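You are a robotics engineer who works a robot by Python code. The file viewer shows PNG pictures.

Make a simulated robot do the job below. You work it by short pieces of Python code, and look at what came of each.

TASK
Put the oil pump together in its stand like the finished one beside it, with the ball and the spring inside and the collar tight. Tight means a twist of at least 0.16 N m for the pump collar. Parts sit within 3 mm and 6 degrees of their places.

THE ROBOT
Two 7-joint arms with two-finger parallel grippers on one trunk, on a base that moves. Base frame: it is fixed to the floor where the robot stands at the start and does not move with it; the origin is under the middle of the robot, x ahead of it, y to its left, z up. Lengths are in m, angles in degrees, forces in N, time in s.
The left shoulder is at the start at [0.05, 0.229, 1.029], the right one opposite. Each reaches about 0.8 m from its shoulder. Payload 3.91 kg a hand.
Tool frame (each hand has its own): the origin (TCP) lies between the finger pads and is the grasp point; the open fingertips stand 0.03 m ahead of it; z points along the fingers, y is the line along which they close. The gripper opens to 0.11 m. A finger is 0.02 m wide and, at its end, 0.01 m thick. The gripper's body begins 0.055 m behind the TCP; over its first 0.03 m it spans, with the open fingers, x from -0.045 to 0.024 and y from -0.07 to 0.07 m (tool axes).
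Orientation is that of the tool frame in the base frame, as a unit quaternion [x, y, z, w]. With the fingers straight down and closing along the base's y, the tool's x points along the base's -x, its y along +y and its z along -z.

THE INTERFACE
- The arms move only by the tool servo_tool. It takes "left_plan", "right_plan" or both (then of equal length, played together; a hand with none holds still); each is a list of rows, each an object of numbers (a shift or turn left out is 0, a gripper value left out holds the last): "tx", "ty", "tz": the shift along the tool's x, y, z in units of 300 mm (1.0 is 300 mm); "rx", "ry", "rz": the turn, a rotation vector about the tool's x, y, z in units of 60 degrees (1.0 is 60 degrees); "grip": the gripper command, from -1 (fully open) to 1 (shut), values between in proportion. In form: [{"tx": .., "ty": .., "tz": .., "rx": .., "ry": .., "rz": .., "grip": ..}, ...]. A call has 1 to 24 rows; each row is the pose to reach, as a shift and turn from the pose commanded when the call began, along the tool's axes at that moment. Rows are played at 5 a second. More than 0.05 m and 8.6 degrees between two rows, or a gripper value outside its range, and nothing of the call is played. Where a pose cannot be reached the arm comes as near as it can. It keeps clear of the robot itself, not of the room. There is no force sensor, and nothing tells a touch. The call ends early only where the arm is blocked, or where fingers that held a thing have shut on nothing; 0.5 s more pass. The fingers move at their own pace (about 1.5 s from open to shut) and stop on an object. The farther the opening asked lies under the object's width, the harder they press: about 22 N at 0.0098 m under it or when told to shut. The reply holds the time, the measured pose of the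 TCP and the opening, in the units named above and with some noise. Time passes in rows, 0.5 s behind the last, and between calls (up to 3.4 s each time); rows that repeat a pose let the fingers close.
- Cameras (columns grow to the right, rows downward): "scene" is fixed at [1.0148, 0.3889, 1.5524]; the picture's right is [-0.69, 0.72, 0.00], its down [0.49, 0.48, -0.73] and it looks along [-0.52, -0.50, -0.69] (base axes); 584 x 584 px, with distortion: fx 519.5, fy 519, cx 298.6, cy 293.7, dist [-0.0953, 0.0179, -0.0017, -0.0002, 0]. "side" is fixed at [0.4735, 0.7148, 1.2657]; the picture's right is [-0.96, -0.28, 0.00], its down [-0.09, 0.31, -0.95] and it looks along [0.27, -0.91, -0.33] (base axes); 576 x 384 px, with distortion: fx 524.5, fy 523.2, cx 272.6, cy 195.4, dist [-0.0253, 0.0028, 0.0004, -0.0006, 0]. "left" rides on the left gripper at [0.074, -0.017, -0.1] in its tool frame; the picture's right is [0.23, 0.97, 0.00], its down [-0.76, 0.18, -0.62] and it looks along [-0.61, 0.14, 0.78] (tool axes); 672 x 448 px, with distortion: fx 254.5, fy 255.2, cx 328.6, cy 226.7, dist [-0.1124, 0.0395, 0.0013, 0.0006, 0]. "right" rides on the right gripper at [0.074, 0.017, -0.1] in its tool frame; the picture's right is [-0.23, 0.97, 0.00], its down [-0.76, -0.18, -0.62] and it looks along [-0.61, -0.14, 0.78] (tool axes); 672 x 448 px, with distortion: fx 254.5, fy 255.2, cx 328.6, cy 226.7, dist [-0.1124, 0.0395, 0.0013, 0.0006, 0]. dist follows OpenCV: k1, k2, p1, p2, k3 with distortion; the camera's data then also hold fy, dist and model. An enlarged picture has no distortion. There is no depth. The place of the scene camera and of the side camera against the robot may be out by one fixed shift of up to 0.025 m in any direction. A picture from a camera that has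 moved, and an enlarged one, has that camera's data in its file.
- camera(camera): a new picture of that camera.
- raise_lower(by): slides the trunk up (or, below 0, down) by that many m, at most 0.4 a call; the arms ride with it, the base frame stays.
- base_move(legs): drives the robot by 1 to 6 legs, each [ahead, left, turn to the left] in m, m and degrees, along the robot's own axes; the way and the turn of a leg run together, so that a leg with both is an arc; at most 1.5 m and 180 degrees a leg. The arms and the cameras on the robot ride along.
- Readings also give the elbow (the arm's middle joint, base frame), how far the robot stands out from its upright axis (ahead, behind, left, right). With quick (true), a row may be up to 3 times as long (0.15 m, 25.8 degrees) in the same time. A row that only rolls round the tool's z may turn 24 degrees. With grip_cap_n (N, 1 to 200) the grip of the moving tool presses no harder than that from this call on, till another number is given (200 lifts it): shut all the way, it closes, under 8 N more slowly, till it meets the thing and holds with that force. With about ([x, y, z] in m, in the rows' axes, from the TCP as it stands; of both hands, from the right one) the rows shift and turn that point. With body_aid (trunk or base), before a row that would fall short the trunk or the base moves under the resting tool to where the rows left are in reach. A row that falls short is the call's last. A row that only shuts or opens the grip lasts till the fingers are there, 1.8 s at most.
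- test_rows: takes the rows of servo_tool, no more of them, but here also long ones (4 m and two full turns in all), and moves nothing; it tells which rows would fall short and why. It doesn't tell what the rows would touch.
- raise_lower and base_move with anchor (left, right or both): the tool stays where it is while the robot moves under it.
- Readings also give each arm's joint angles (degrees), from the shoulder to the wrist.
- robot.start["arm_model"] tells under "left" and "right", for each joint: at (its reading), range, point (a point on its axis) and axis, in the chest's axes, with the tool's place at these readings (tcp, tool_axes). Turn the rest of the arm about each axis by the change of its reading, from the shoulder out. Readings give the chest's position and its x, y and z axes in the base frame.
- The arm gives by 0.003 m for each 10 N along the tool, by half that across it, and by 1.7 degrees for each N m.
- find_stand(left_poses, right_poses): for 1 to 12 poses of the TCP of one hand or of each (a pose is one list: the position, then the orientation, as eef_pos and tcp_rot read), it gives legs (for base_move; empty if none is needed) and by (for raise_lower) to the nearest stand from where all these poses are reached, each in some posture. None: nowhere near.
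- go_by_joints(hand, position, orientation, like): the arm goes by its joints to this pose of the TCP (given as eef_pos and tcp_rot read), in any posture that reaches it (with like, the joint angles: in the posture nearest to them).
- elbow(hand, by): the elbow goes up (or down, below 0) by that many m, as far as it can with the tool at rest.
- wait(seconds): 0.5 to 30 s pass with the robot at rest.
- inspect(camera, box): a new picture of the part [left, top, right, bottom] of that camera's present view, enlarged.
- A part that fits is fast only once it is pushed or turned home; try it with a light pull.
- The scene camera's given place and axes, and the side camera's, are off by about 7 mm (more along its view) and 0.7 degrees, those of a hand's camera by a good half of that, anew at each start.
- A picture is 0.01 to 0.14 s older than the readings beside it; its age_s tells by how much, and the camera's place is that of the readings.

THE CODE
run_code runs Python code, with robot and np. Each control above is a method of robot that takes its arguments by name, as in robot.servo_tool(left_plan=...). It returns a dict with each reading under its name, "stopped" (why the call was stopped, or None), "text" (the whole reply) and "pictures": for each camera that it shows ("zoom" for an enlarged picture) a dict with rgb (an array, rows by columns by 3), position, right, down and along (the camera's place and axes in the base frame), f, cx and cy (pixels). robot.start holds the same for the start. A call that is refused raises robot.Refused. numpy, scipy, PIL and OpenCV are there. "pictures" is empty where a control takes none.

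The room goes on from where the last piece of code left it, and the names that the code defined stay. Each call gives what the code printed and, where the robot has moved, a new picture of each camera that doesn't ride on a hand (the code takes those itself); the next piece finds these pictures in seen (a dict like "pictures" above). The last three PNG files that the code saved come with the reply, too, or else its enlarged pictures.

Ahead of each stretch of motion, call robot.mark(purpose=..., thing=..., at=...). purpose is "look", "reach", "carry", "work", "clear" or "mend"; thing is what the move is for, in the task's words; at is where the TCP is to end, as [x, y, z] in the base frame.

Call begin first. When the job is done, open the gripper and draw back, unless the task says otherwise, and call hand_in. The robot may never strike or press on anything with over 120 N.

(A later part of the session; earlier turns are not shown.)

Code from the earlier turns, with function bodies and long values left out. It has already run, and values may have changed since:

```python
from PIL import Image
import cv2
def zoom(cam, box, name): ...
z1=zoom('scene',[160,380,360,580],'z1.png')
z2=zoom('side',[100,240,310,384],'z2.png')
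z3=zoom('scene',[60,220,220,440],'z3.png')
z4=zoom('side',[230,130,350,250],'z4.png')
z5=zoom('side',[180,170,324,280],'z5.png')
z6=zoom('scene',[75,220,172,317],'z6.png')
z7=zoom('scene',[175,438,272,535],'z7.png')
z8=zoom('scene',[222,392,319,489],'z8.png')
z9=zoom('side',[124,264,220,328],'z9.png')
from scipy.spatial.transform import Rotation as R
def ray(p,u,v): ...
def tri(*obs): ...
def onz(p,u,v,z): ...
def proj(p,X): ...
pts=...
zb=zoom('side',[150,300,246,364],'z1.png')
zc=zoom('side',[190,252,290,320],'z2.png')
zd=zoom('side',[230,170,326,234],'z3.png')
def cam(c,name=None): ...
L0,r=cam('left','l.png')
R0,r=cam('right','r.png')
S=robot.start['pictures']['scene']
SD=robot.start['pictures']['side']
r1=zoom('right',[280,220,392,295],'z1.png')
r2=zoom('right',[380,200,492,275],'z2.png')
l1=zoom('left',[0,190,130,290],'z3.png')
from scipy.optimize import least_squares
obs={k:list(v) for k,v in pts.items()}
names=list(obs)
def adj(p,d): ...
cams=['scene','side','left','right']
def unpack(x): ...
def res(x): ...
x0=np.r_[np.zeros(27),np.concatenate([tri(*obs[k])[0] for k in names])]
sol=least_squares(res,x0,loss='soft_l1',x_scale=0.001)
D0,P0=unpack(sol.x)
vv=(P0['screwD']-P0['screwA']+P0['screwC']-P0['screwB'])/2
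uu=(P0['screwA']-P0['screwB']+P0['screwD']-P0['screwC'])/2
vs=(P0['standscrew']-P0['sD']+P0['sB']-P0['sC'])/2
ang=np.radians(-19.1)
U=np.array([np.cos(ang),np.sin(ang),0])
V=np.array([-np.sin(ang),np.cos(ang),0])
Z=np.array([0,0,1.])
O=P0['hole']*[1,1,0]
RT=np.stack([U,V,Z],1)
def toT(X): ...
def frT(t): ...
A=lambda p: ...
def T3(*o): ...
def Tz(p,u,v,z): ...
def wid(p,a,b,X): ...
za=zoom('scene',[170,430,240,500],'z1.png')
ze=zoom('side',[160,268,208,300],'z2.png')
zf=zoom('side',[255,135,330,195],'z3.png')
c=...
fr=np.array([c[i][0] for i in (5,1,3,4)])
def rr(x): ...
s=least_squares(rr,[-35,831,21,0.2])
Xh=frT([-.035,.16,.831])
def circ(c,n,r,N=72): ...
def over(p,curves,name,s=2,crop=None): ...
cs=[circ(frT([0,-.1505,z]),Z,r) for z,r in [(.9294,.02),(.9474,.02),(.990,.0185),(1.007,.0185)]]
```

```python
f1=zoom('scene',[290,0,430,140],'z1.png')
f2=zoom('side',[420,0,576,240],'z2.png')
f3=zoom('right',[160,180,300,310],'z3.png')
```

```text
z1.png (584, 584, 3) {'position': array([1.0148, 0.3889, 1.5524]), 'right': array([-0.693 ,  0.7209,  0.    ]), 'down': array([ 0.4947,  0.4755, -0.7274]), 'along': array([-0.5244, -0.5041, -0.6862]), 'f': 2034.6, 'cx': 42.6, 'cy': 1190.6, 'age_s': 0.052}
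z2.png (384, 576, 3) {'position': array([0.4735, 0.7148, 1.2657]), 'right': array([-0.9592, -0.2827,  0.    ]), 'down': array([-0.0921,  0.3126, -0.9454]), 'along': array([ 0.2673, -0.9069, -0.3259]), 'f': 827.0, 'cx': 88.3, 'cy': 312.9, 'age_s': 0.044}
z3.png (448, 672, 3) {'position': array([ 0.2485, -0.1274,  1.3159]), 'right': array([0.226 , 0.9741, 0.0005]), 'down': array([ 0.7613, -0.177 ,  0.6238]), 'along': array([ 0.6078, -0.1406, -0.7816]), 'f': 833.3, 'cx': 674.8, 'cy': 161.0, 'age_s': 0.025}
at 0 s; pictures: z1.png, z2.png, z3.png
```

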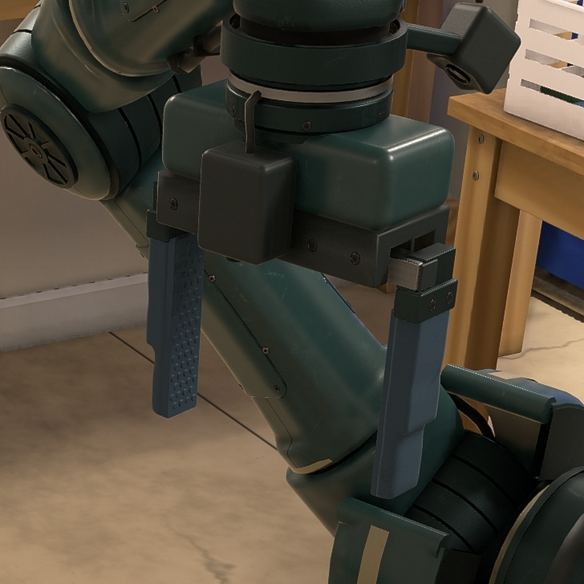

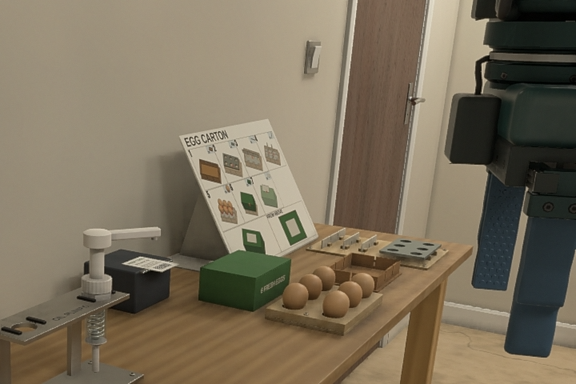

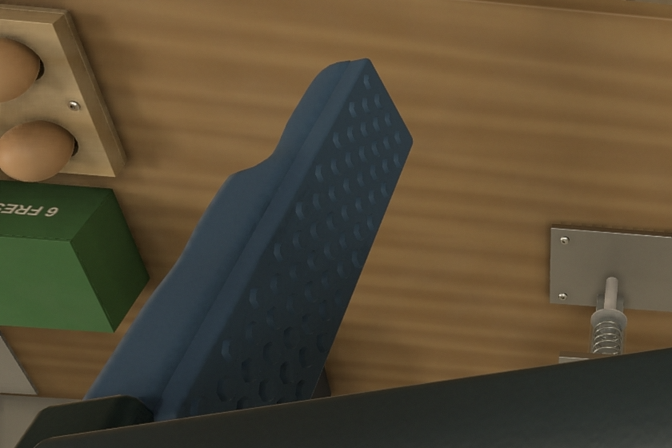

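```python
AM=robot.start['arm_model']
def fk(h,q,full=False):
    m=AM[h]; Rm=np.eye(3); t=np.zeros(3); ps=[]
    for i in range(7):
        a=np.array(m['axis'][i]); p=np.array(m['point'][i]); ps.append(Rm@p+t)
        Ri=R.from_rotvec(a/np.linalg.norm(a)*np.radians(q[i]-m['at'][i])).as_matrix()
        t=t+Rm@(p-Ri@p); Rm=Rm@Ri
    out=(Rm@np.array(m['tcp'])+t, Rm@np.array(m['tool_axes']).T)
    return out+(ps,) if full else out
def ik(h,p,Rm,q0,w=0.02):
    rg=np.array(AM[h]['range']); q0=np.clip(q0,rg[:,0]+.1,rg[:,1]-.1); mid=rg.mean(1); hw=(rg[:,1]-rg[:,0])/2
    def f(q):
        a,b=fk(h,q); return np.r_[(a-p)*1000,np.degrees(R.from_matrix(b@Rm.T).as_rotvec())*3,w*(q-q0),0.6*((q-mid)/hw)**3]
    s=least_squares(f,q0,bounds=(rg[:,0],rg[:,1])); return s.x,np.linalg.norm(s.fun[:6])
rot=lambda ax,d: R.from_rotvec(np.radians(d)*np.array(ax,float)/np.linalg.norm(ax)).as_matrix()
DOWN=np.diag([-1.,1,-1])
def yawT(y): return rot([0,0,1],y)@DOWN     # in table frame
def body_poses(a):
    Rp=rot([0,1,0],15.2)@rot([1,0,0],a)@yawT(-90)
    Rq=rot([0,1,0],-(90-a))@DOWN
    return Rp,Rq
Rp,Rq=body_poses(20); print(Rp,Rq, Rq@Rp.T@[0,1,0])
print('cabinet',toT(onz(R0,510,127,0)),toT(onz(L0,402,178,0)),toT(onz(L0,575,5,0)),'leg',toT(onz(R0,437,126,0)))
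print('edge',toT(onz(A(S),300,378,0.796)),toT(onz(R0,560,206,0.796)))
for (bu,bv,h) in [(-.5,.15,.2),(-.55,.15,.15),(-.52,.18,.12)]:
    ch=np.array([bu,bv,1.029+h]); q=np.array(AM['right']['at']); print(bu,bv,h)
    for n,p,Rm in [('pre',[-.03,.13,.98],Rp),('pick',[-.028,.16,.855],Rp),('over',[-.025,0,1.07],Rq),('place',[-.025,0,.95],Rq),('ball',[-.086,.25,.836],yawT(0)),('hole',[0,0,.98],yawT(0)),('pist',[-.118,.132,.89],yawT(0)),('high',[0,0,1.05],yawT(0)),('collar',[-.145,.263,.836],yawT(0))]:
        q,e=ik('right',np.array(p)-ch,Rm,q); print('  ',n,np.round(q),round(e,2),fk('right',q,True)[2][3]+ch)
```

```text
[[ 0.0897  0.965  -0.2464]
 [ 0.9397  0.      0.342 ]
 [ 0.3301 -0.2622 -0.9068]] [[-0.342   0.      0.9397]
 [ 0.      1.      0.    ]
 [-0.9397  0.     -0.342 ]] [-0.  0. -1.]
cabinet [-0.2677  0.8443  0.    ] [-0.2653  0.8368  0.    ] [-1.183   0.8959  0.    ] leg [-0.2163  0.4484  0.    ]
edge [-0.2494  0.0616  0.796 ] [-0.2614  0.4908  0.796 ]
-0.5 0.15 0.2
   pre [ 104.   15. -127.   80.  -39.   56.  -48.] 0.02 [-0.1521 -0.1413  1.2912]
   pick [  86.    6. -126.   64.  -45.   51.  -52.] 0.01 [-0.1418 -0.0966  1.1943]
   over [ 123.   21. -147.  134. -164.   80.  -39.] 4.43 [-0.1951 -0.1824  1.3734]
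   place [ 102.   13. -147.  120. -164.   87.  -36.] 28.56 [-0.1488 -0.1393  1.2754]
   ball [  71.   -7. -104.   67. -104.   72. -102.] 0.03 [-0.1632 -0.024   1.1229]
   hole [  87.   34.  -96.   90.  -93.   82. -124.] 0.01 [-0.1821 -0.2354  1.2126]
   pist [  76.   18. -102.  101. -106.   77.  -94.] 0.01 [-0.1593 -0.1569  1.1522]
   high [  92.   35.  -91.   91.  -89.   90. -124.] 0.01 [-0.1834 -0.2382  1.2372]
   collar [  67.   -6. -103.   77. -111.   76.  -91.] 0.01 [-0.1697 -0.0258  1.106 ]
-0.55 0.15 0.15
   pre [ 104.   12. -122.   65.  -38.   69.  -52.] 0.01 [-0.199  -0.1245  1.2412]
   pick [  87.    3. -121.   51.  -44.   63.  -56.] 0.01 [-0.1905 -0.0808  1.1526]
   over [ 118.   36. -131.  127. -161.   72.  -62.] 0.04 [-0.2656 -0.2493  1.2912]
   place [ 111.   17. -147.  117. -164.   75.  -40.] 17.79 [-0.2138 -0.1585  1.2699]
   ball [  76.   -8. -101.   59.  -98.   76. -110.] 0.04 [-0.2058 -0.015   1.1025]
   hole [  91.   28.  -94.   76.  -88.   87. -133.] 0.01 [-0.2172 -0.2074  1.1839]
   pist [  82.   17.  -99.   93.  -98.   80. -102.] 0.01 [-0.2009 -0.1515  1.1363]
   high [  97.   28.  -90.   74.  -85.   95. -133.] 0.01 [-0.2183 -0.2051  1.2142]
   collar [  75.   -7. -101.   72. -102.   77.  -98.] 0.01 [-0.2059 -0.023   1.0961]
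-0.52 0.18 0.12
   pre [ 111.   19. -124.   78.  -36.   67.  -50.] 0.01 [-0.1877 -0.1339  1.247 ]
   pick [  95.   12. -125.   70.  -43.   58.  -51.] 0.0 [-0.1639 -0.0992  1.1662]
   over [ 124.   46. -131.  135. -159.   72.  -68.] 0.04 [-0.2753 -0.2612  1.2654]
   place [ 117.   25. -147.  127. -164.   77.  -43.] 21.86 [-0.2075 -0.1705  1.2623]
   ball [  82.    0. -103.   77.  -95.   75. -101.] 0.03 [-0.1633 -0.0301  1.1034]
   hole [  97.   36.  -96.   86.  -84.   88. -130.] 0.01 [-0.2094 -0.2156  1.1783]
   pist [  88.   24. -100.  105.  -95.   80.  -98.] 0.01 [-0.1791 -0.1571  1.1354]
   high [ 102.   35.  -92.   84.  -81.   96. -131.] 0.01 [-0.211  -0.2113  1.2046]
   collar [  80.    0. -101.   88. -100.   78.  -90.] 0.01 [-0.1657 -0.0302  1.0895]
at 0 s; pictures: none, as the robot has not moved
```

```python
from scipy.spatial.transform import Slerp
def simpath(h,ch,wps,q=None,start=None):
    q=np.array(AM[h]['at']) if q is None else q
    p0,R0_=fk(h,q); p0=p0+ch; rg=np.array(AM[h]['range'])
    for n,p,Rm in wps:
        sl=Slerp([0,1],R.from_matrix([R0_,Rm])); em=0; mm=999
        for t in np.linspace(0,1,7)[1:]:
            q,e=ik(h,p0+(np.array(p)-p0)*t-ch,sl(t).as_matrix(),q); em=max(em,e); mm=min(mm,np.min(np.minimum(q-rg[:,0],rg[:,1]-q)))
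        print('  ',n,np.round(q),round(em,2),round(mm),fk(h,q,True)[2][3]+ch); p0=np.array(p);R0_=Rm
    return q
for (bu,bv,h) in [(-.53,.12,.15),(-.53,.05,.1)]:
    ch=np.array([bu,bv,1.029+h])
    for a,yw,az in [(8,90,-60),(8,90,0),(20,-90,-60),(20,-90,0)]:
        Rp=rot([0,1,0],15.2)@rot([1,0,0],a)@yawT(yw)
        Rq=rot([0,0,1],az)@rot([0,1,0],-(90-a))@yawT(0 if yw<0 else 180)
        print(bu,bv,h,a,yw,az,Rq@Rp.T@[0,1,0])
        g=np.array([-.035,.172,.83])-.027*Rp[:,2]; e=np.array([0,0,.937])-.027*Rq[:,2]
        simpath('left',ch,[('pre',g-.1*Rp[:,2],Rp),('pick',g,Rp),('up',g+[0,0,.15],Rp),('over',e+[0,0,.11],Rq),('place',e,Rq)])
```

```text
-0.53 0.12 0.15 8 90 -60 [-0. -0. -1.]
   pre [  95.   -1. -113.   48.  114.  -93.  134.] 0.01 8 [-0.1708  0.325   1.1962]
   pick [  83.    4. -108.   54.  102.  -87.  139.] 0.0 23 [-0.1725  0.3499  1.135 ]
   up [  98.    7. -102.   62.  109.  -99.  143.] 0.0 16 [-0.1723  0.37    1.2163]
   over [ 38.  11. -44. 101.  49. -37. 170.] 0.05 0 [-0.2789  0.396   0.947 ]
   place [ 25.   7. -39.  90.  62. -30. 141.] 0.0 7 [-0.335   0.3726  0.9053]
-0.53 0.12 0.15 8 90 0 [-0. -0. -1.]
   pre [  95.   -1. -113.   48.  114.  -93.  134.] 0.01 8 [-0.1708  0.325   1.1962]
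   pick [  83.    4. -108.   54.  102.  -87.  139.] 0.0 23 [-0.1725  0.3499  1.135 ]
   up [  98.    7. -102.   62.  109.  -99.  143.] 0.0 16 [-0.1723  0.37    1.2163]
   over [ 66.  -5. -88.  93. 164.  97.  86.] 95.79 0 [-0.1987  0.2996  1.0568]
   place [ 40.  -7. -78.  82. 137.  81.  82.] 0.0 6 [-0.2805  0.2929  0.9476]
-0.53 0.12 0.15 20 -90 -60 [ 0.  0. -1.]
   pre [  89.  -14. -109.   31.  101. -104.  -49.] 0.04 5 [-0.1845  0.2541  1.166 ]
   pick [  80.   -5. -107.   45.   93.  -96.  -42.] 0.0 11 [-0.1781  0.3052  1.1203]
   up [  97.   -0. -104.   56.  103. -108.  -38.] 0.0 7 [-0.1717  0.3282  1.2109]
   over [ 67.  23. -72. 101.  49. -34.  22.] 0.02 19 [-0.2088  0.4527  1.0687]
   place [ 55.  22. -76.  93.  41. -23.  18.] 0.0 44 [-0.2356  0.446   1.0137]
-0.53 0.12 0.15 20 -90 0 [-0.  0. -1.]
   pre [  89.  -14. -109.   31.  101. -104.  -49.] 0.04 5 [-0.1845  0.2541  1.166 ]
   pick [  80.   -5. -107.   45.   93.  -96.  -42.] 0.0 11 [-0.1781  0.3052  1.1203]
   up [  97.   -0. -104.   56.  103. -108.  -38.] 0.0 7 [-0.1717  0.3282  1.2109]
   over [  90.   -7. -100.   93.   21.  -95.  103.] 0.01 16 [-0.1743  0.2942  1.1754]
   place [  73.   -7. -104.   85.    4.  -92.  104.] 0.0 16 [-0.1903  0.2917  1.0829]
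-0.53 0.05 0.1 8 90 -60 [-0. -0. -1.]
   pre [ 102.   11. -114.   60.  116.  -95.  133.] 0.01 6 [-0.1776  0.32    1.1869]
   pick [  92.   16. -111.   68.  106.  -87.  138.] 0.0 22 [-0.1771  0.3477  1.1303]
   up [ 106.   18. -106.   70.  114. -101.  138.] 0.0 14 [-0.1892  0.3556  1.2067]
   over [ 107.   34. -121.  109.  129.   19.  152.] 0.07 0 [-0.2215  0.4367  1.1982]
   place [  76.   36. -103.  102.  119.   13.  138.] 0.0 24 [-0.2261  0.4453  1.0631]
-0.53 0.05 0.1 8 90 0 [-0. -0. -1.]
   pre [ 102.   11. -114.   60.  116.  -95.  133.] 0.01 6 [-0.1776  0.32    1.1869]
   pick [  92.   16. -111.   68.  106.  -87.  138.] 0.0 22 [-0.1771  0.3477  1.1303]
   up [ 106.   18. -106.   70.  114. -101.  138.] 0.0 14 [-0.1892  0.3556  1.2067]
   over [ 65.   6. -78. 109. 164.  99.  75.] 85.17 0 [-0.1978  0.2901  0.9997]
   place [ 38.   4. -70. 101. 140.  82.  70.] 0.0 5 [-0.2829  0.2823  0.889 ]
-0.53 0.05 0.1 20 -90 -60 [ 0.  0. -1.]
   pre [  97.    2. -109.   52.  104. -105.  -45.] 0.01 4 [-0.1713  0.2698  1.1619]
   pick [  90.    9. -111.   63.   99.  -96.  -40.] 0.0 12 [-0.1712  0.3112  1.1213]
   up [ 106.   11. -109.   66.  110. -107.  -41.] 0.0 8 [-0.1825  0.3193  1.2085]
   over [ 79.  37. -78. 108.  64. -29.  20.] 0.02 18 [-0.224   0.4488  1.0831]
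   place [ 64.  36. -80. 104.  53. -21.  17.] 0.0 36 [-0.2408  0.4432  1.0181]
-0.53 0.05 0.1 20 -90 0 [-0.  0. -1.]
   pre [  97.    2. -109.   52.  104. -105.  -45.] 0.01 4 [-0.1713  0.2698  1.1619]
   pick [  90.    9. -111.   63.   99.  -96.  -40.] 0.0 12 [-0.1712  0.3112  1.1213]
   up [ 106.   11. -109.   66.  110. -107.  -41.] 0.0 8 [-0.1825  0.3193  1.2085]
   over [ 100.    6. -101.  108.   29.  -95.  105.] 0.01 20 [-0.1742  0.293   1.1817]
   place [  86.    5. -108.  103.   13.  -94.  109.] 0.0 20 [-0.1709  0.2856  1.0992]
at 0 s; pictures: none, as the robot has not moved
```

```python
camside=toT(SD['position']); camscene=toT(S['position'])
def segd(a,b,c,d):
    t=np.linspace(0,1,40)[:,None]; P=a+(b-a)*t; Q=c+(d-c)*np.linspace(0,1,120)[:,None]
    return np.min(np.linalg.norm(P[:,None]-Q[None],axis=2))
def simpath(h,ch,wps,q=None):
    q=np.array(AM[h]['at']) if q is None else q
    p0,R0_=fk(h,q); p0=p0+ch; rg=np.array(AM[h]['range'])
    for n,p,Rm in wps:
        sl=Slerp([0,1],R.from_matrix([R0_,Rm])); em=0; mm=999
        for t in np.linspace(0,1,5)[1:]:
            q,e=ik(h,p0+(np.array(p)-p0)*t-ch,sl(t).as_matrix(),q); em=max(em,e); mm=min(mm,np.min(np.minimum(q-rg[:,0],rg[:,1]-q)))
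        ps=np.array(fk(h,q,True)[2])+ch; tip=np.array(p)+.03*Rm[:,2]
        print('  ',n,np.round(q),round(em,2),round(mm),'view',[round(1000*min(segd(ps[1],ps[3],c,tip),segd(ps[3],ps[5],c,tip))) for c in (camside,camscene)]); p0=np.array(p);R0_=Rm
    return q
a=25
Rp=rot([0,1,0],15.2)@rot([1,0,0],a)@yawT(-90)
Rq=rot([0,0,1],-60)@rot([0,1,0],-(90-a))@yawT(0)
g=np.array([-.035,.175,.8304])-.029*Rp[:,2]; e=np.array([0,0,.933])-.029*Rq[:,2]
for (bu,bv,h) in [(-.51,-.03,.2),(-.5,-.1,.18)]:
    print(bu,bv,h); ch=np.array([bu,bv,1.029+h])
    simpath('left',ch,[('pre',g-.1*Rp[:,2],Rp),('pick',g,Rp),('up',g+[0,0,.1],Rp),('over',e+[0,0,.11],Rq),('place',e,Rq),('ball',[-.086,.25,.836],yawT(0)),('hole',[0,0,.98],yawT(0)),('pist',[-.118,.132,.89],yawT(0)),('high',[0,0,1.05],yawT(0)),('collar',[-.145,.263,.836],yawT(90)),('screw',[0,0,.97],yawT(90)),('head',[-.166,.207,.836],yawT(90)),('high',[0,0,1.05],yawT(55))])
print(frT([-.5,-.07,0]))
```

```text
-0.51 -0.03 0.2
   pre [  89.   12. -113.   64.   95.  -97.  -42.] 0.01 6 view [205, 144]
   pick [  80.   17. -114.   66.   87.  -90.  -41.] 0.0 20 view [217, 139]
   up [  90.   22. -111.   77.   92.  -99.  -39.] 0.0 16 view [197, 131]
   over [ 66.  50. -78. 112.  72. -24.   2.] 0.02 30 view [8, 112]
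   place [ 56.  46. -84. 102.  72. -12. -10.] 0.01 34 view [23, 120]
   ball [ 53.  55. -78.  98.  66. -75.  45.] 0.02 33 view [99, 91]
   hole [ 76.  14. -80.  76.  75. -93.  61.] 0.0 22 view [105, 103]
   pist [ 66.  44. -89. 111.  68. -81.  68.] 0.0 24 view [123, 98]
   high [ 88.  14. -85.  77.  87. -94.  63.] 0.0 21 view [112, 107]
   collar [ 59.  64. -92. 111.  65. -68. 142.] 0.01 26 view [121, 95]
   screw [ 78.  14. -84.  76.  78. -90. 151.] 0.01 19 view [117, 105]
   head [ 57.  58. -92. 116.  60. -72. 153.] 0.01 15 view [122, 101]
   high [ 87.  14. -84.  77.  86. -95. 118.] 0.01 20 view [110, 107]
-0.5 -0.1 0.18
   pre [  93.   24. -114.   75.   93.  -97.  -44.] 0.01 4 view [207, 148]
   pick [  83.   29. -115.   76.   85.  -89.  -44.] 0.0 20 view [220, 145]
   up [  94.   34. -112.   85.   90.  -99.  -43.] 0.0 16 view [197, 140]
   over [ 75.  63. -86. 115. 100. -21. -22.] 0.01 28 view [15, 112]
   place [ 55.  58. -80. 106. 106. -14. -43.] 0.01 30 view [9, 120]
   ball [ 54.  65. -78.  99.  71. -72.  36.] 0.04 31 view [123, 94]
   hole [ 78.  26. -80.  87.  79. -94.  59.] 0.0 21 view [98, 105]
   pist [ 67.  57. -88. 116.  71. -80.  60.] 0.0 24 view [113, 109]
   high [ 90.  27. -84.  87.  90. -96.  61.] 0.0 19 view [106, 110]
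   collar [ 63.  75. -95. 111.  71. -64. 131.] 0.01 25 view [142, 96]
   screw [ 81.  27. -86.  87.  82. -89. 150.] 0.0 22 view [118, 108]
   head [ 62.  71. -95. 118.  65. -67. 143.] 0.0 20 view [129, 107]
   high [ 91.  27. -85.  87.  90. -95. 116.] 0.01 20 view [108, 111]
[ 0.3127 -0.0648  0.    ]
at 0 s; pictures: none, as the robot has not moved
```

```python
robot.mark(purpose='reach',thing='pump body',at=[float(x) for x in frT([-.134,.137,1.336])])
r=robot.raise_lower(by=0.2); print(r['stopped'])
r=robot.base_move(legs=[[0.325,0,-19.0]]); print(r['text'])
last=r
Lc,_=cam('left','l.png'); Rc,_=cam('right','r.png')
```

```text
None
time: 5.7
left_eef_pos: [0.7274, 0.0126, 1.3352]
left_tcp_rot: [0.165, 0.986, 0.0, 0.0]
left_opening: 0.1102
left_joint angles: [131.0, 43.1, -87.3, 96.8, 126.0, -115.1, 62.7]
left_elbow: [0.6737, 0.2747, 1.385]
right_eef_pos: [0.5734, -0.2949, 1.4162]
right_tcp_rot: [0.167, 0.986, 0.0, 0.001]
right_opening: 0.1099
right_joint angles: [149.4, 31.9, -97.7, 86.7, -38.5, 115.1, -116.6]
right_elbow: [0.3764, -0.4708, 1.4641]
trunk travel left (down, up): [-0.45, 0.053]
robot x, y, heading: [0.317, -0.0488, -19.1]
stands out: [0.413, 0.295, 0.489, 0.442]
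chest position: [0.3166, -0.0528, 1.2303]
chest axes: [[0.945, -0.327, 0.0003], [0.327, 0.945, 0.0], [-0.0003, 0.0001, 1.0]]
at 6 s; pictures: scene, side, l.png, r.png
```

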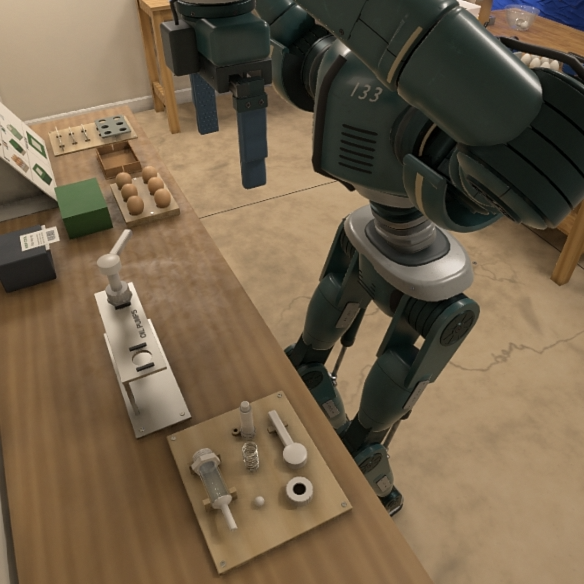

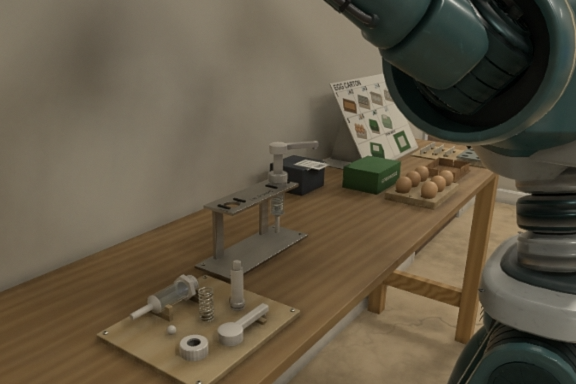

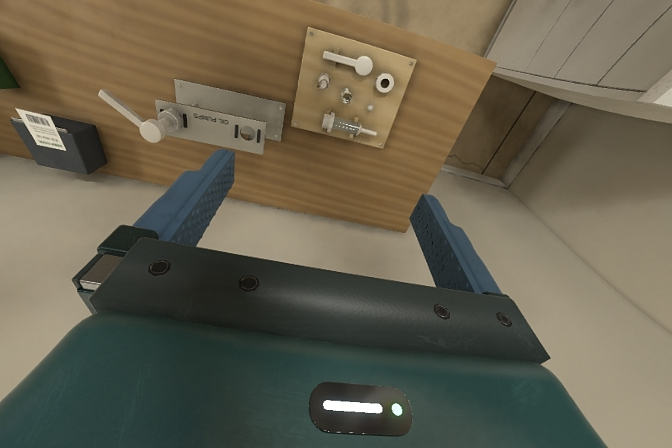

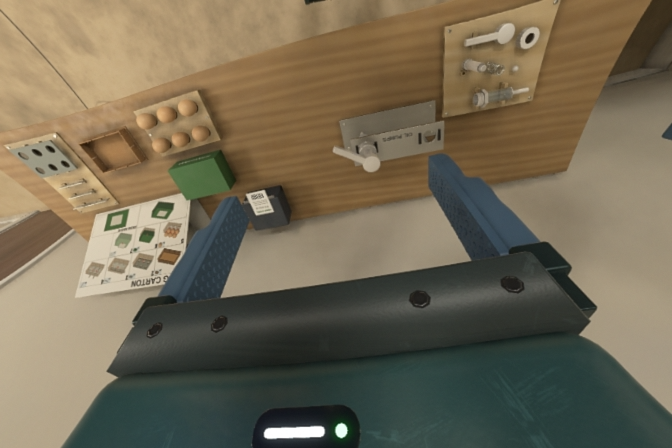

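```python
import time
def orth(M):
    u,s,vt=np.linalg.svd(M); return u@vt
def camR(p): return np.stack([p['right'],p['down'],p['along']],1)
def avgcam(c,n=16):
    ps=[robot.camera(camera=c)['pictures'][c] for i in range(n)]
    P=np.array([p['position'] for p in ps]); Rs=R.from_matrix([orth(camR(p)) for p in ps]); m=Rs.mean()
    return P.mean(0),m.as_matrix(),P.std(0),np.degrees((Rs*m.inv()).as_rotvec().std(0))
t=time.time(); print(avgcam('left')); print(time.time()-t)
def zoom(cam, box, name=None):
    r = robot.inspect(camera=cam, box=[int(round(b)) for b in box]); p = r['pictures']['zoom']; p['cam']=cam
    if name: Image.fromarray(p['rgb']).save(name)
    return p
la=zoom('left',[280,22,430,155],'z1.png')
lb=zoom('left',[140,70,295,165],'z2.png')
ra=zoom('right',[330,92,452,175],'z3.png')
```

```text
(array([0.6526, 0.0215, 1.4352]), array([[ 0.1015,  0.7784,  0.6195],
       [ 0.9948, -0.0787, -0.0642],
       [-0.0013,  0.6228, -0.7824]]), array([0., 0., 0.]), array([0., 0., 0.]))
4.7835469245910645
at 6 s; pictures: z1.png, z2.png, z3.png
```

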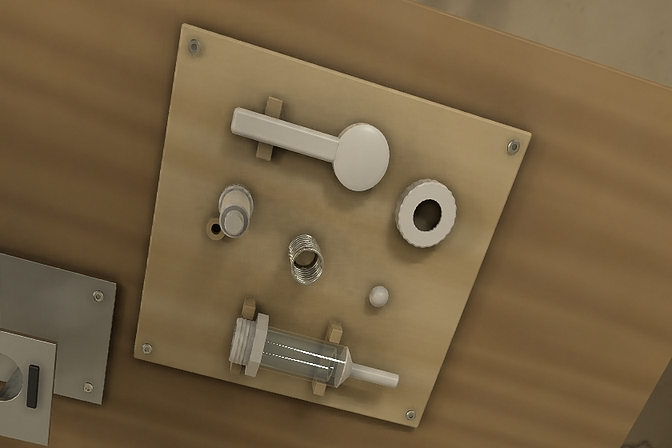

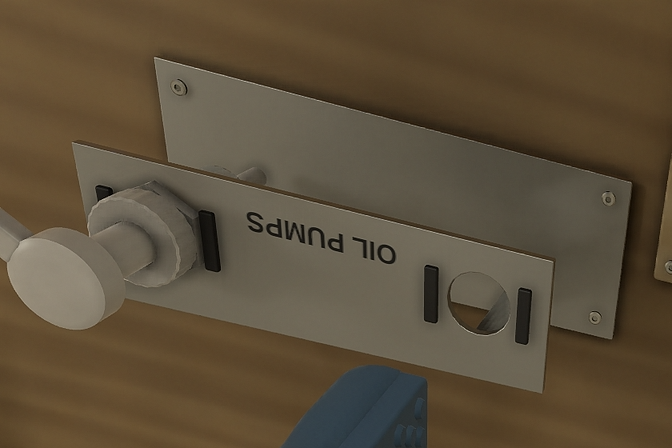

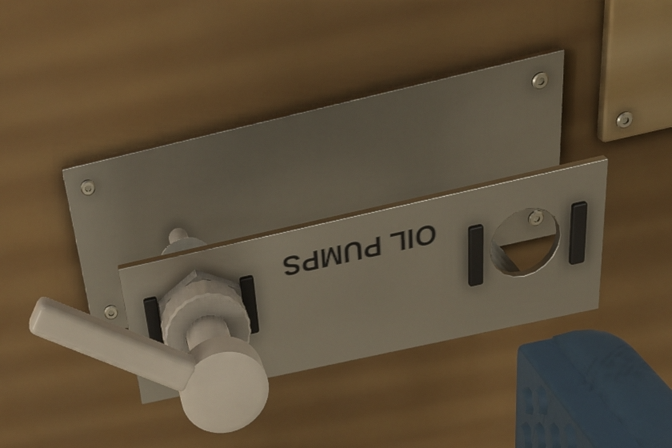

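```python
lf1=zoom('left',[165,135,277,210],'z1.png')
lf2=zoom('left',[380,182,492,257],'z2.png')
sf=zoom('scene',[180,98,277,195],'z3.png')
rb=zoom('right',[430,0,580,125]); Image.fromarray(rb['rgb']).save('/workdir/runs/start0/rb.jpg',quality=95)
Rt=R.from_quat(last['left_tcp_rot']).as_matrix(); pt=np.array(last['left_eef_pos'])
print(Rt.T@(Lc['position']-pt), Rt.T@camR(Lc))
tips=np.array([[x,y,.03] for y in(-.055,.055) for x in (.01,-.01)])
W=pt+tips@Rt.T
print(proj(lf1,W[:2]),proj(lf2,W[2:]),proj(A(sf),W))
```

```text
[ 0.0736 -0.0159 -0.1   ] [[ 0.2279 -0.7616 -0.6067]
 [ 0.9736  0.179   0.141 ]
 [ 0.0013 -0.6228  0.7824]]
[[411.9899 126.1879]
 [413.4746 306.144 ]] [[231.1621  78.5061]
 [152.0031 226.9329]] [[251.004  197.735 ]
 [144.9271 220.7855]
 [503.2462 479.604 ]
 [384.4569 510.2356]]
at 6 s; pictures: z1.png, z2.png, z3.png
```

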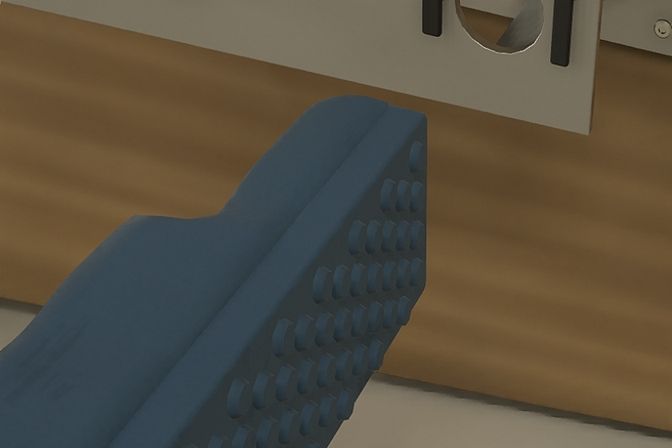

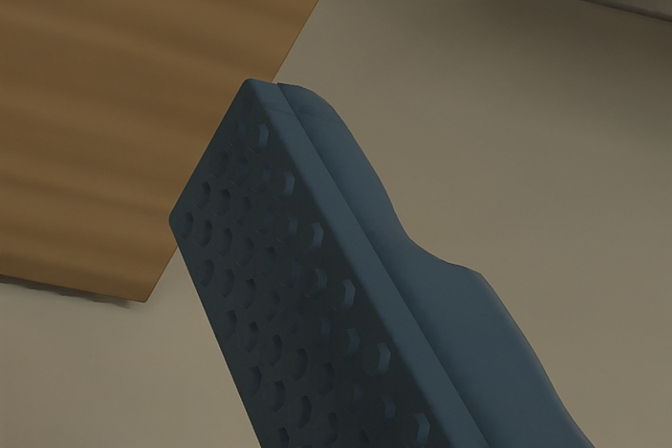

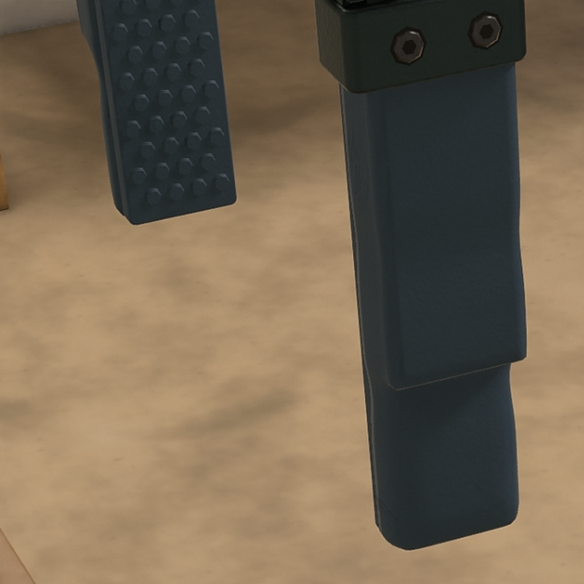

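View /workdir/runs/start0/rb.jpg

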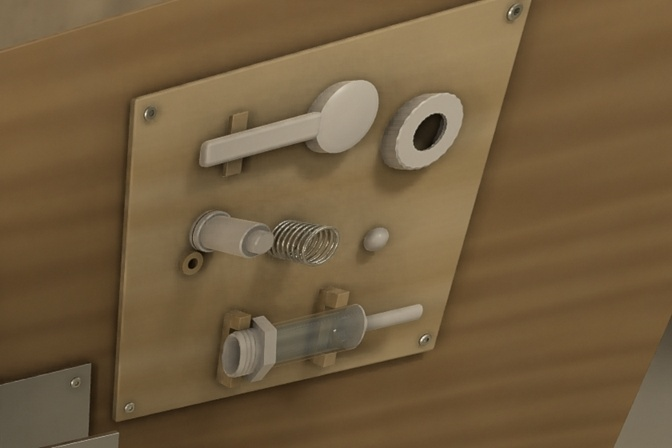

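```python
def mount(s):
    az=np.radians(13.15); el=np.arcsin(0.7822)
    al=np.array([-np.cos(az)*np.cos(el), s*np.sin(az)*np.cos(el), np.sin(el)]); ri=np.array([s*np.sin(az),np.cos(az),0])
    return np.array([0.074,-s*0.0173,-0.1]), np.stack([ri,np.cross(al,ri),al],1)
MT={'left':mount(1),'right':mount(-1)}
def toolof(p):
    t,M=MT[p['cam']]; Rt=orth(camR(p))@M.T; return np.array(p['position'])-Rt@t,Rt
def skey(p): return (p['cam'],)+tuple(np.round(p['position'],4))
def add(p,**kw):
    for k,uv in kw.items(): obs.setdefault(k,[]).append((p,)+tuple(uv))
add(la,screwB=(194.5,47),screwC=(513.5,147),screwA=(146.5,348.5),screwD=(410.5,415),sB=(98,296),standscrew=(88,387.5),ball=(379,296),piston_top=(233.5,222),collar_top=(427,215))
add(lb,sC=(178.5,87.5),sB=(608,199),standscrew=(595,318),plate_c3=(72.5,142),plate_c2=(553.5,260.5),plate_c1=(542,393),hole=(479,303.5))
add(ra,sC=(87.5,188),sB=(540.5,80.5),sD=(111,313),standscrew=(535.5,217.5),screwA=(624.5,120),plate_c3=(118.5,268),plate_c2=(607.5,159),plate_c1=(599,308),hole=(526,241.5))
add(rb,screwB=(150,114),screwC=(514.5,12.5),screwA=(129,407),screwD=(425,340),sB=(76,383),ball=(376,239))
for k in ('fin_head_top','fin_spout','spout','head_top','spring_top'): obs.pop(k,None)
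# fingertip observations: (picture, station picture, sx, sy, opening, u, v)
fobs=[(lf1,lf1,1,-1,.110,427,113),(lf1,lf1,-1,-1,.110,427,289),(lf2,lf1,1,1,.110,247,77),(lf2,lf1,-1,1,.110,168,220),(sf,lf1,1,-1,.110,237.5,203),(sf,lf1,-1,-1,.110,132,226)]
def setcam(p,pos,Rm):
    q=dict(p); q['position']=pos; q['right'],q['down'],q['along']=Rm.T; return q
class BA: pass
def bundle(prev=None):
    names=list(obs); st={}
    for k in names:
        for p,u,v in obs[k]:
            if p['cam'] in MT: st.setdefault(skey(p),toolof(p))
    sk=list(st); n0=29; n1=n0+6*len(sk)
    def un(x):
        B=BA(); B.x=x; B.D={c:x[3+6*i:9+6*i].copy() for i,c in enumerate(cams)}
        for c in ('scene','side'): B.D[c][:3]+=x[:3]
        B.M={c:(MT[c][0]+B.D[c][:3],R.from_rotvec(B.D[c][3:]).as_matrix()@MT[c][1]) for c in MT}
        B.n={k:x[n0+6*i:n0+6*i+6] for i,k in enumerate(sk)}
        B.tool={k:(st[k][0]+B.n[k][:3],R.from_rotvec(B.n[k][3:]).as_matrix()@st[k][1]) for k in sk}
        B.cam={k:(B.tool[k][0]+B.tool[k][1]@B.M[k[0]][0],B.tool[k][1]@B.M[k[0]][1]) for k in sk}
        for c,p in (('scene',S),('side',SD)):
            q=adj(p,B.D[c]); B.cam[c]=(q['position'],orth(camR(q)))
        B.P=dict(zip(names,x[n1:].reshape(-1,3))); B.pad=x[27:29]
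        B.A=lambda p: setcam(p,*B.cam[skey(p) if p['cam'] in MT else p['cam']])
        return B
    def res(x,verbose=False):
        B=un(x); r=[x[:3]/0.012,x[27:29]/0.0004]
        for i,c in enumerate(cams):
            s=1 if i<2 else .55
            r+= [x[3+6*i:6+6*i]/(0.005*s), x[6+6*i:9+6*i]/(np.radians(.45)*s)]
        for k in sk: r+=[B.n[k][:3]/(0.001 if k[1]>.4 else 0.002),B.n[k][3:]/np.radians(.08)]
        for k in names:
            for p,u,v in obs[k]:
                e=proj(B.A(p),B.P[k])[0]-[u,v]; r.append(e/0.7)
                if verbose and np.abs(e).max()>1.5: print('  big',k,p['cam'],(u,v),e)
        for p,sp,sx,sy,op,u,v in fobs:
            t,Rm=B.tool[skey(sp)]; e=proj(B.A(p),t+Rm@[sx*(.01+B.pad[0]),sy*(op/2+B.pad[1]),.03])[0]-[u,v]; r.append(e/1.2)
            if verbose: print('  tip',p['cam'],e)
        for g in (('screwA','screwB','screwC','screwD'),('standscrew','sB','sC','sD'),('plate_c1','plate_c2','plate_c3','hole')):
            zs=np.array([B.P[k][2] for k in g]); r.append((zs-zs.mean())/0.0001)
        return np.concatenate(r)
    x0=np.r_[np.zeros(n1),np.concatenate([(prev.P[k] if prev and k in prev.P else P0[k]) for k in names])]
    if prev: x0[:29]=prev.x[:29]
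    s=least_squares(res,x0,loss='soft_l1',f_scale=2,x_scale=0.001); res(s.x,True); B=un(s.x)
    print('cost',s.cost,'pad',B.pad)
    for c in cams: print(c,B.D[c][:3],np.degrees(B.D[c][3:]))
    for k in sk: print(k,B.n[k][:3],np.degrees(B.n[k][3:]))
    return B
B=bundle()
def setframe():
    global O,RT,U,V,A
    P=B.P; vv=P['screwD']-P['screwA']+P['screwC']-P['screwB']+P['standscrew']-P['sD']+P['sB']-P['sC']; vv[2]=0
    V=vv/np.linalg.norm(vv); U=np.cross(V,Z); RT=np.stack([U,V,Z],1); O=P['hole']*[1,1,0]; A=B.A
    print('O',O,np.degrees(np.arctan2(U[1],U[0])))
    for k in P: print(k,np.round(toT(P[k])*1000,1))
setframe()
```

```text
tip left [0.6948 0.3348]
  tip left [-0.6118  0.045 ]
  tip left [ 0.1277 -0.6252]
  tip left [-0.2502  0.0957]
  tip scene [-0.1716  0.0336]
  tip scene [ 0.1259 -0.2574]
cost 42.12816481676039 pad [-0.0003  0.0004]
scene [-0.0053 -0.0136 -0.0063] [-0.2009  0.368   0.0042]
side [ 0.0011 -0.0124 -0.0037] [-0.0988  0.5565 -0.1038]
left [-0.0012 -0.0005 -0.0009] [ 0.1854 -0.112  -0.5015]
right [ 0.002  -0.0013  0.0024] [ 0.1648 -0.3981 -0.0576]
('right', np.float64(0.2485), np.float64(-0.1274), np.float64(1.3159)) [ 0.0001  0.0001 -0.0007] [-0.0047 -0.0241 -0.0662]
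('left', np.float64(0.6526), np.float64(0.0215), np.float64(1.4352)) [0.0002 0.     0.0002] [ 0.0228 -0.0106 -0.0186]
('right', np.float64(0.5108), np.float64(-0.2538), np.float64(1.5151)) [-0.0003 -0.0001 -0.0001] [-0.0143 -0.0097  0.0765]
('left', np.float64(0.2942), np.float64(0.179), np.float64(1.2348)) [0.0006 0.0004 0.0007] [-0.02   -0.0016  0.0372]
O [ 0.8033 -0.1606  0.    ] -19.09580263757368
screwA [ -4.8  84.4 810.8]
screwB [-194.3   84.6  810.8]
screwC [-194.   304.2  810.8]
screwD [ -4.7 303.9 810.8]
ball [-85.  246.5 816.2]
collar_top [-143.5  259.7  826.2]
piston_top [-117.2  129.7  892.6]
tube_end [-34.3 276.3 834.7]
hole [  0.    0.  924.9]
plate_c1 [ 39.7  34.5 924.8]
plate_c2 [-29.5  34.6 924.8]
plate_c3 [ -29.7 -184.5  924.8]
standscrew [ 38.2  42.7 806.7]
sB [-32.7  42.6 806.7]
sC [ -32.7 -193.   806.7]
sD [  38.6 -193.1  806.7]
at 6 s; pictures: none, as the robot has not moved
```

```python
c=[T3((za,253,217),(ze,279,75)),T3((za,266,254),(ze,239,97)),T3((za,365,186),(ze,390,156)),T3((za,380,221),(ze,353,179)),T3((za,420,265),(ze,392,329)),T3((za,196,328),(ze,163,168)),T3((za,406,231),(ze,429,304))]
for x in c: print(x)
fr=np.array([c[i][0] for i in (5,1,3,4)]); s=least_squares(rr,[-35,831,21,0.2]); print(s.x[:3],np.degrees(s.x[3]))
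pz=T3((za,402,167),(ze,503,253))[0][2]/1000
print('post',[Tz(za,*uv,pz) for uv in [(402,167),(414,196),(152,276),(164,306)]])
from scipy.ndimage import gaussian_filter1d
t_,R_=B.tool[skey(lf1)]
cmd=[toT(t_),RT.T@R_]; cmd_op=0.11; log=[]
gv=lambda op: float(np.clip(1-2*op/0.11,-1,1))
def path(wps,step=0.04,astep=7.5,blend=0.025,n=None,ease=0.6):
    # smooth poses from cmd through waypoints (table frame)
    P=[cmd[0]]+[np.array(w[0],float) for w in wps]; Rs=R.from_matrix([cmd[1]]+[w[1] for w in wps])
    d=[max(np.linalg.norm(P[i+1]-P[i])/step,np.degrees((Rs[i+1]*Rs[i].inv()).magnitude())/astep,1e-6) for i in range(len(wps))]
    s=np.r_[0,np.cumsum(d)]; N=1200; ss=np.linspace(0,s[-1],N)
    X=np.stack([np.interp(ss,s,np.array(P)[:,k]) for k in range(3)],1); Q=Slerp(s,Rs)(ss).as_quat()
    for i in range(1,N):
        if Q[i]@Q[i-1]<0: Q[i]*=-1
    Y=np.c_[X,Q]
    if blend and len(wps)>1:
        E=np.r_[2*Y[0]-Y[:0:-1],Y,2*Y[-1]-Y[-2::-1]]; Y=gaussian_filter1d(E,blend/2/step/s[-1]*N,axis=0)[N-1:2*N-1]
    tt=np.linspace(0,1,400); w=np.minimum(1,np.minimum((1-ease)+ease*tt/.15,(1-ease)*.6+(1-(1-ease)*.6)*(1-tt)/.25)); cw=np.cumsum(w); cw=(cw-cw[0])/(cw[-1]-cw[0])
    n=n or max(1,int(np.ceil(s[-1]/w.mean())))
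    idx=np.round(np.interp(np.arange(1,n+1)/n,tt,cw)*(N-1)).astype(int)
    return [(Y[i,:3],R.from_quat(Y[i,3:]).as_matrix()) for i in idx]
def rows(poses,ops=None):
    out=[]
    for i,(p,Rm) in enumerate(poses):
        t=cmd[1].T@(p-cmd[0])/0.3; rv=np.degrees(R.from_matrix(cmd[1].T@Rm).as_rotvec())/60
        row=dict(zip(('tx','ty','tz','rx','ry','rz'),map(float,np.r_[t,rv])))
        o=ops[i] if isinstance(ops,(list,np.ndarray)) else ops
        if o is not None: row['grip']=gv(o)
        out.append(row)
    return out
def meas(r): return toT(r['left_eef_pos']),RT.T@R.from_quat(r['left_tcp_rot']).as_matrix()
def report(r):
    p,Rm=meas(r); print('stopped',r['stopped'],'| cmd',np.round(cmd[0]*1000,1),'meas-cmd',np.round((p-cmd[0])*1000,1),np.round(np.degrees(R.from_matrix(Rm@cmd[1].T).as_rotvec()),2),'open',r['left_opening'],'q',r['left_joint angles'],'chest',r['chest position'],'t',r['time'])
def go(poses,ops=None,rws=None,**kw):
    global cmd,last
    r=robot.servo_tool(left_plan=rws or rows(poses,ops),**kw); last=r
    cmd=[np.array(poses[-1][0]),np.array(poses[-1][1])]; log.append((cmd,r)); report(r)
    if r['stopped']: print(r['text'])
    return r
def mark(purpose,thing,p): robot.mark(purpose=purpose,thing=thing,at=[float(x) for x in frT(p)])
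a=25; roll=np.degrees(s.x[3]); roll=30-roll
Rp=rot([0,1,0],roll)@rot([1,0,0],a)@yawT(-90)
g=np.array([s.x[0]/1000,.1725,s.x[1]/1000])-.029*Rp[:,2]
ps=path([(g-.13*Rp[:,2],Rp),(g-.05*Rp[:,2],Rp)]); print(len(ps),roll)
print(robot.test_rows(left_plan=rows(ps,.058))['text'])
e=np.array([0,0,.9365])-.029*Rq[:,2]
print(robot.test_rows(left_plan=rows(ps[1::2]+[(g,Rp),(g+[0,0,.08],Rp),(e+[0,0,.11],Rq),(e,Rq)]))['text'])
```

```text
(array([-28.9, 161.4, 855.9]), [0.0001, 0.0001])
(array([-28.7, 169.1, 855.6]), [0.0001, 0.0001])
(array([-49.9, 161.6, 850.3]), [0.0002, 0.0002])
(array([-50. , 169.2, 849.9]), [0.0, 0.0])
(array([-55.7, 168.9, 828.7]), [0.0, 0.0])
(array([-13.2, 168.8, 839.9]), [0.0004, 0.0004])
(array([-55.7, 161.5, 829.2]), [0.0001, 0.0001])
[-34.4627 834.3147  22.0024] 14.822523112297398
post [array([-59.4, 150.8, 833.3]), array([-59.3, 157.6, 833.3]), array([ -9.7, 150.8, 833.3]), array([ -9.8, 157.7, 833.3])]
18 15.177476887702602
every row is in reach
every row is in reach
at 6 s; pictures: scene, side
```

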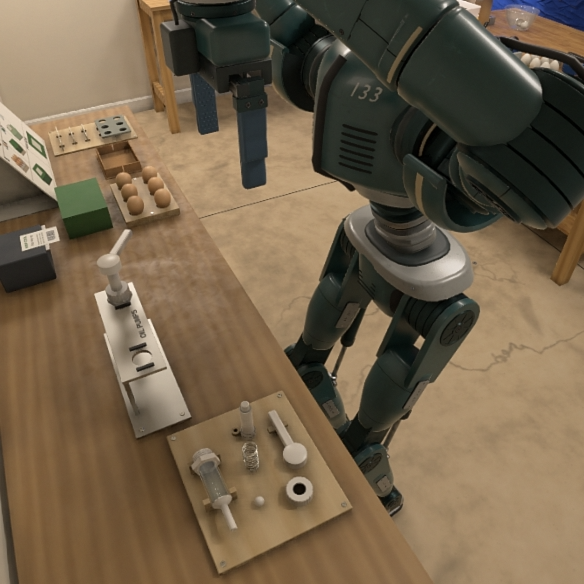

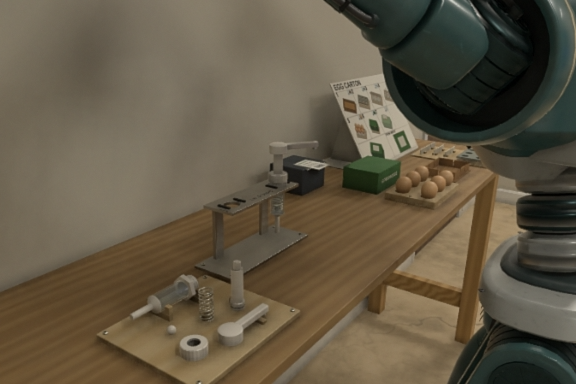

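```python
mark('reach','pump body',g)
ps=path([(g-.13*Rp[:,2],Rp),(g-.035*Rp[:,2],Rp)])
r=go(ps,.058)
Lc,_=cam('left','l.png'); Lc['cam']='left'
def zat(c,pT,w,name=None,ref=None):
    base={'scene':lambda:A(S),'side':lambda:A(SD)}.get(c,lambda:ref if ref is not None else cam(c)[0])()
    u,v=proj(base,frT(pT))[0]; H,W_=base['rgb'].shape[:2]; h=w*H/W_
    u=np.clip(u,w/2,W_-w/2); v=np.clip(v,h/2,H-h/2)
    return zoom(c,[u-w/2,v-h/2,u+w/2,v+h/2],name)
s1=zat('scene',[-.03,.16,.86],97,'z1.png'); s2=zat('side',[-.03,.16,.86],96,'z2.png')
```

```text
stopped None | cmd [-19.3 145.5 890.3] meas-cmd [ 0.2 -0.1  0.5] [ 0.06 -0.08 -0.13] open 0.0579 q [85.8, 20.5, -117.1, 73.6, 90.8, -90.3, -39.6] chest [0.3186, -0.0528, 1.229] t 9.8
at 10 s; pictures: scene, side, l.png, z1.png, z2.png
```

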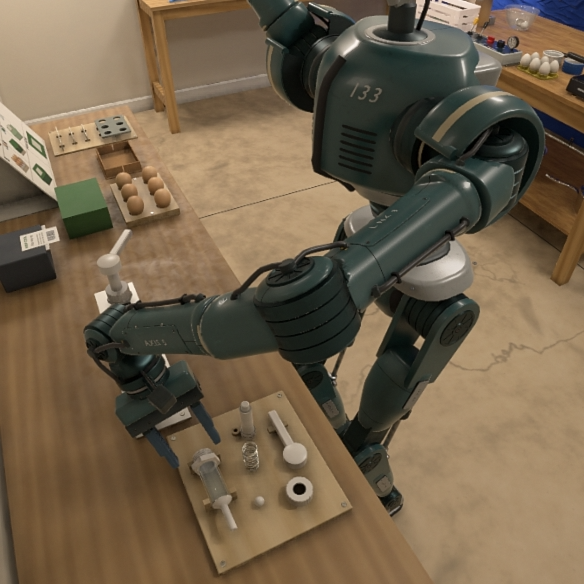

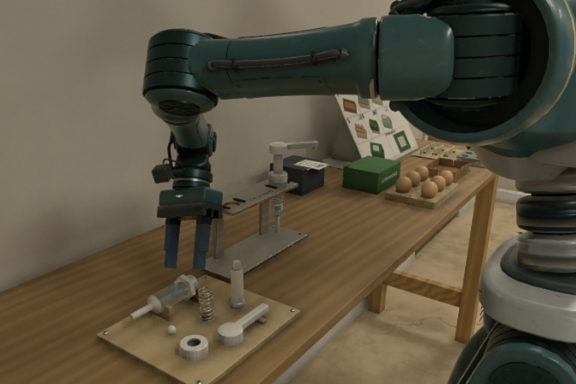

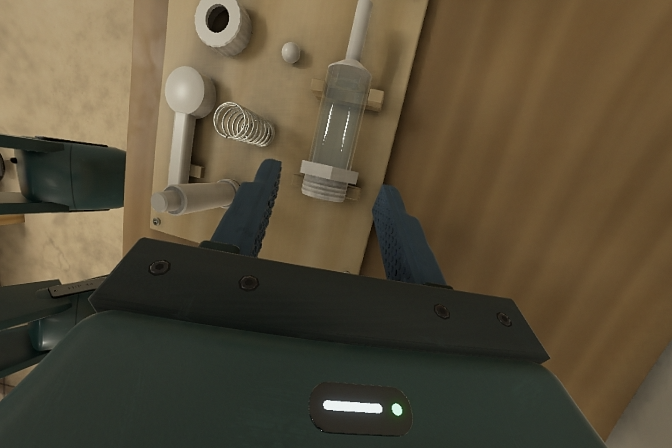

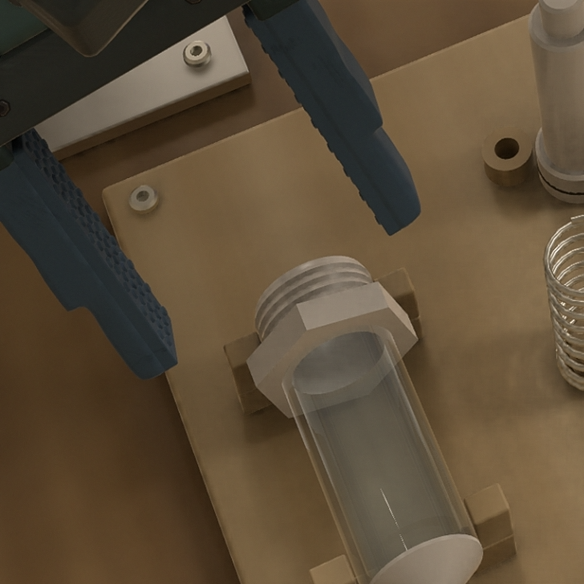

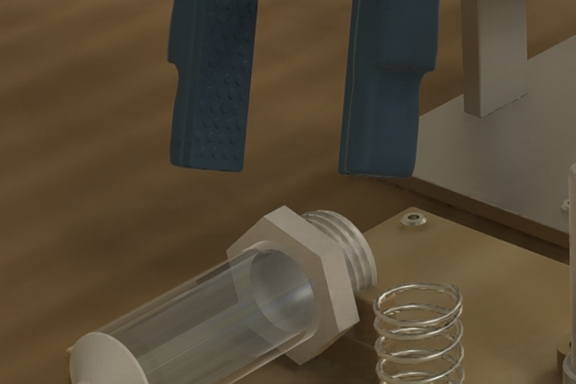

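```python
def tipsT(op,pose=None):
    p,Rm=pose or cmd
    return np.array([p+Rm@[sx*(.01+B.pad[0]),sy*(op/2+B.pad[1]),.03] for sy in(-1,1) for sx in (1,-1)])
W=frT(tipsT(.058)); print(proj(A(s1),W),proj(A(s2),W))
lc1=zoom('left',[260,135,400,228],'z1.png')
lc2=zoom('left',[180,0,390,140],'z2.png')
lc3=zoom('left',[135,165,247,240],'z3.png')
```

```text
[[388.2711 239.9684]
 [375.5583 197.8649]
 [178.1406 366.4741]
 [170.1911 320.9444]] [[332.8429 172.1556]
 [385.1018 176.6002]
 [186.3725 166.1361]
 [238.994  170.5025]]
at 10 s; pictures: z1.png, z2.png, z3.png
```

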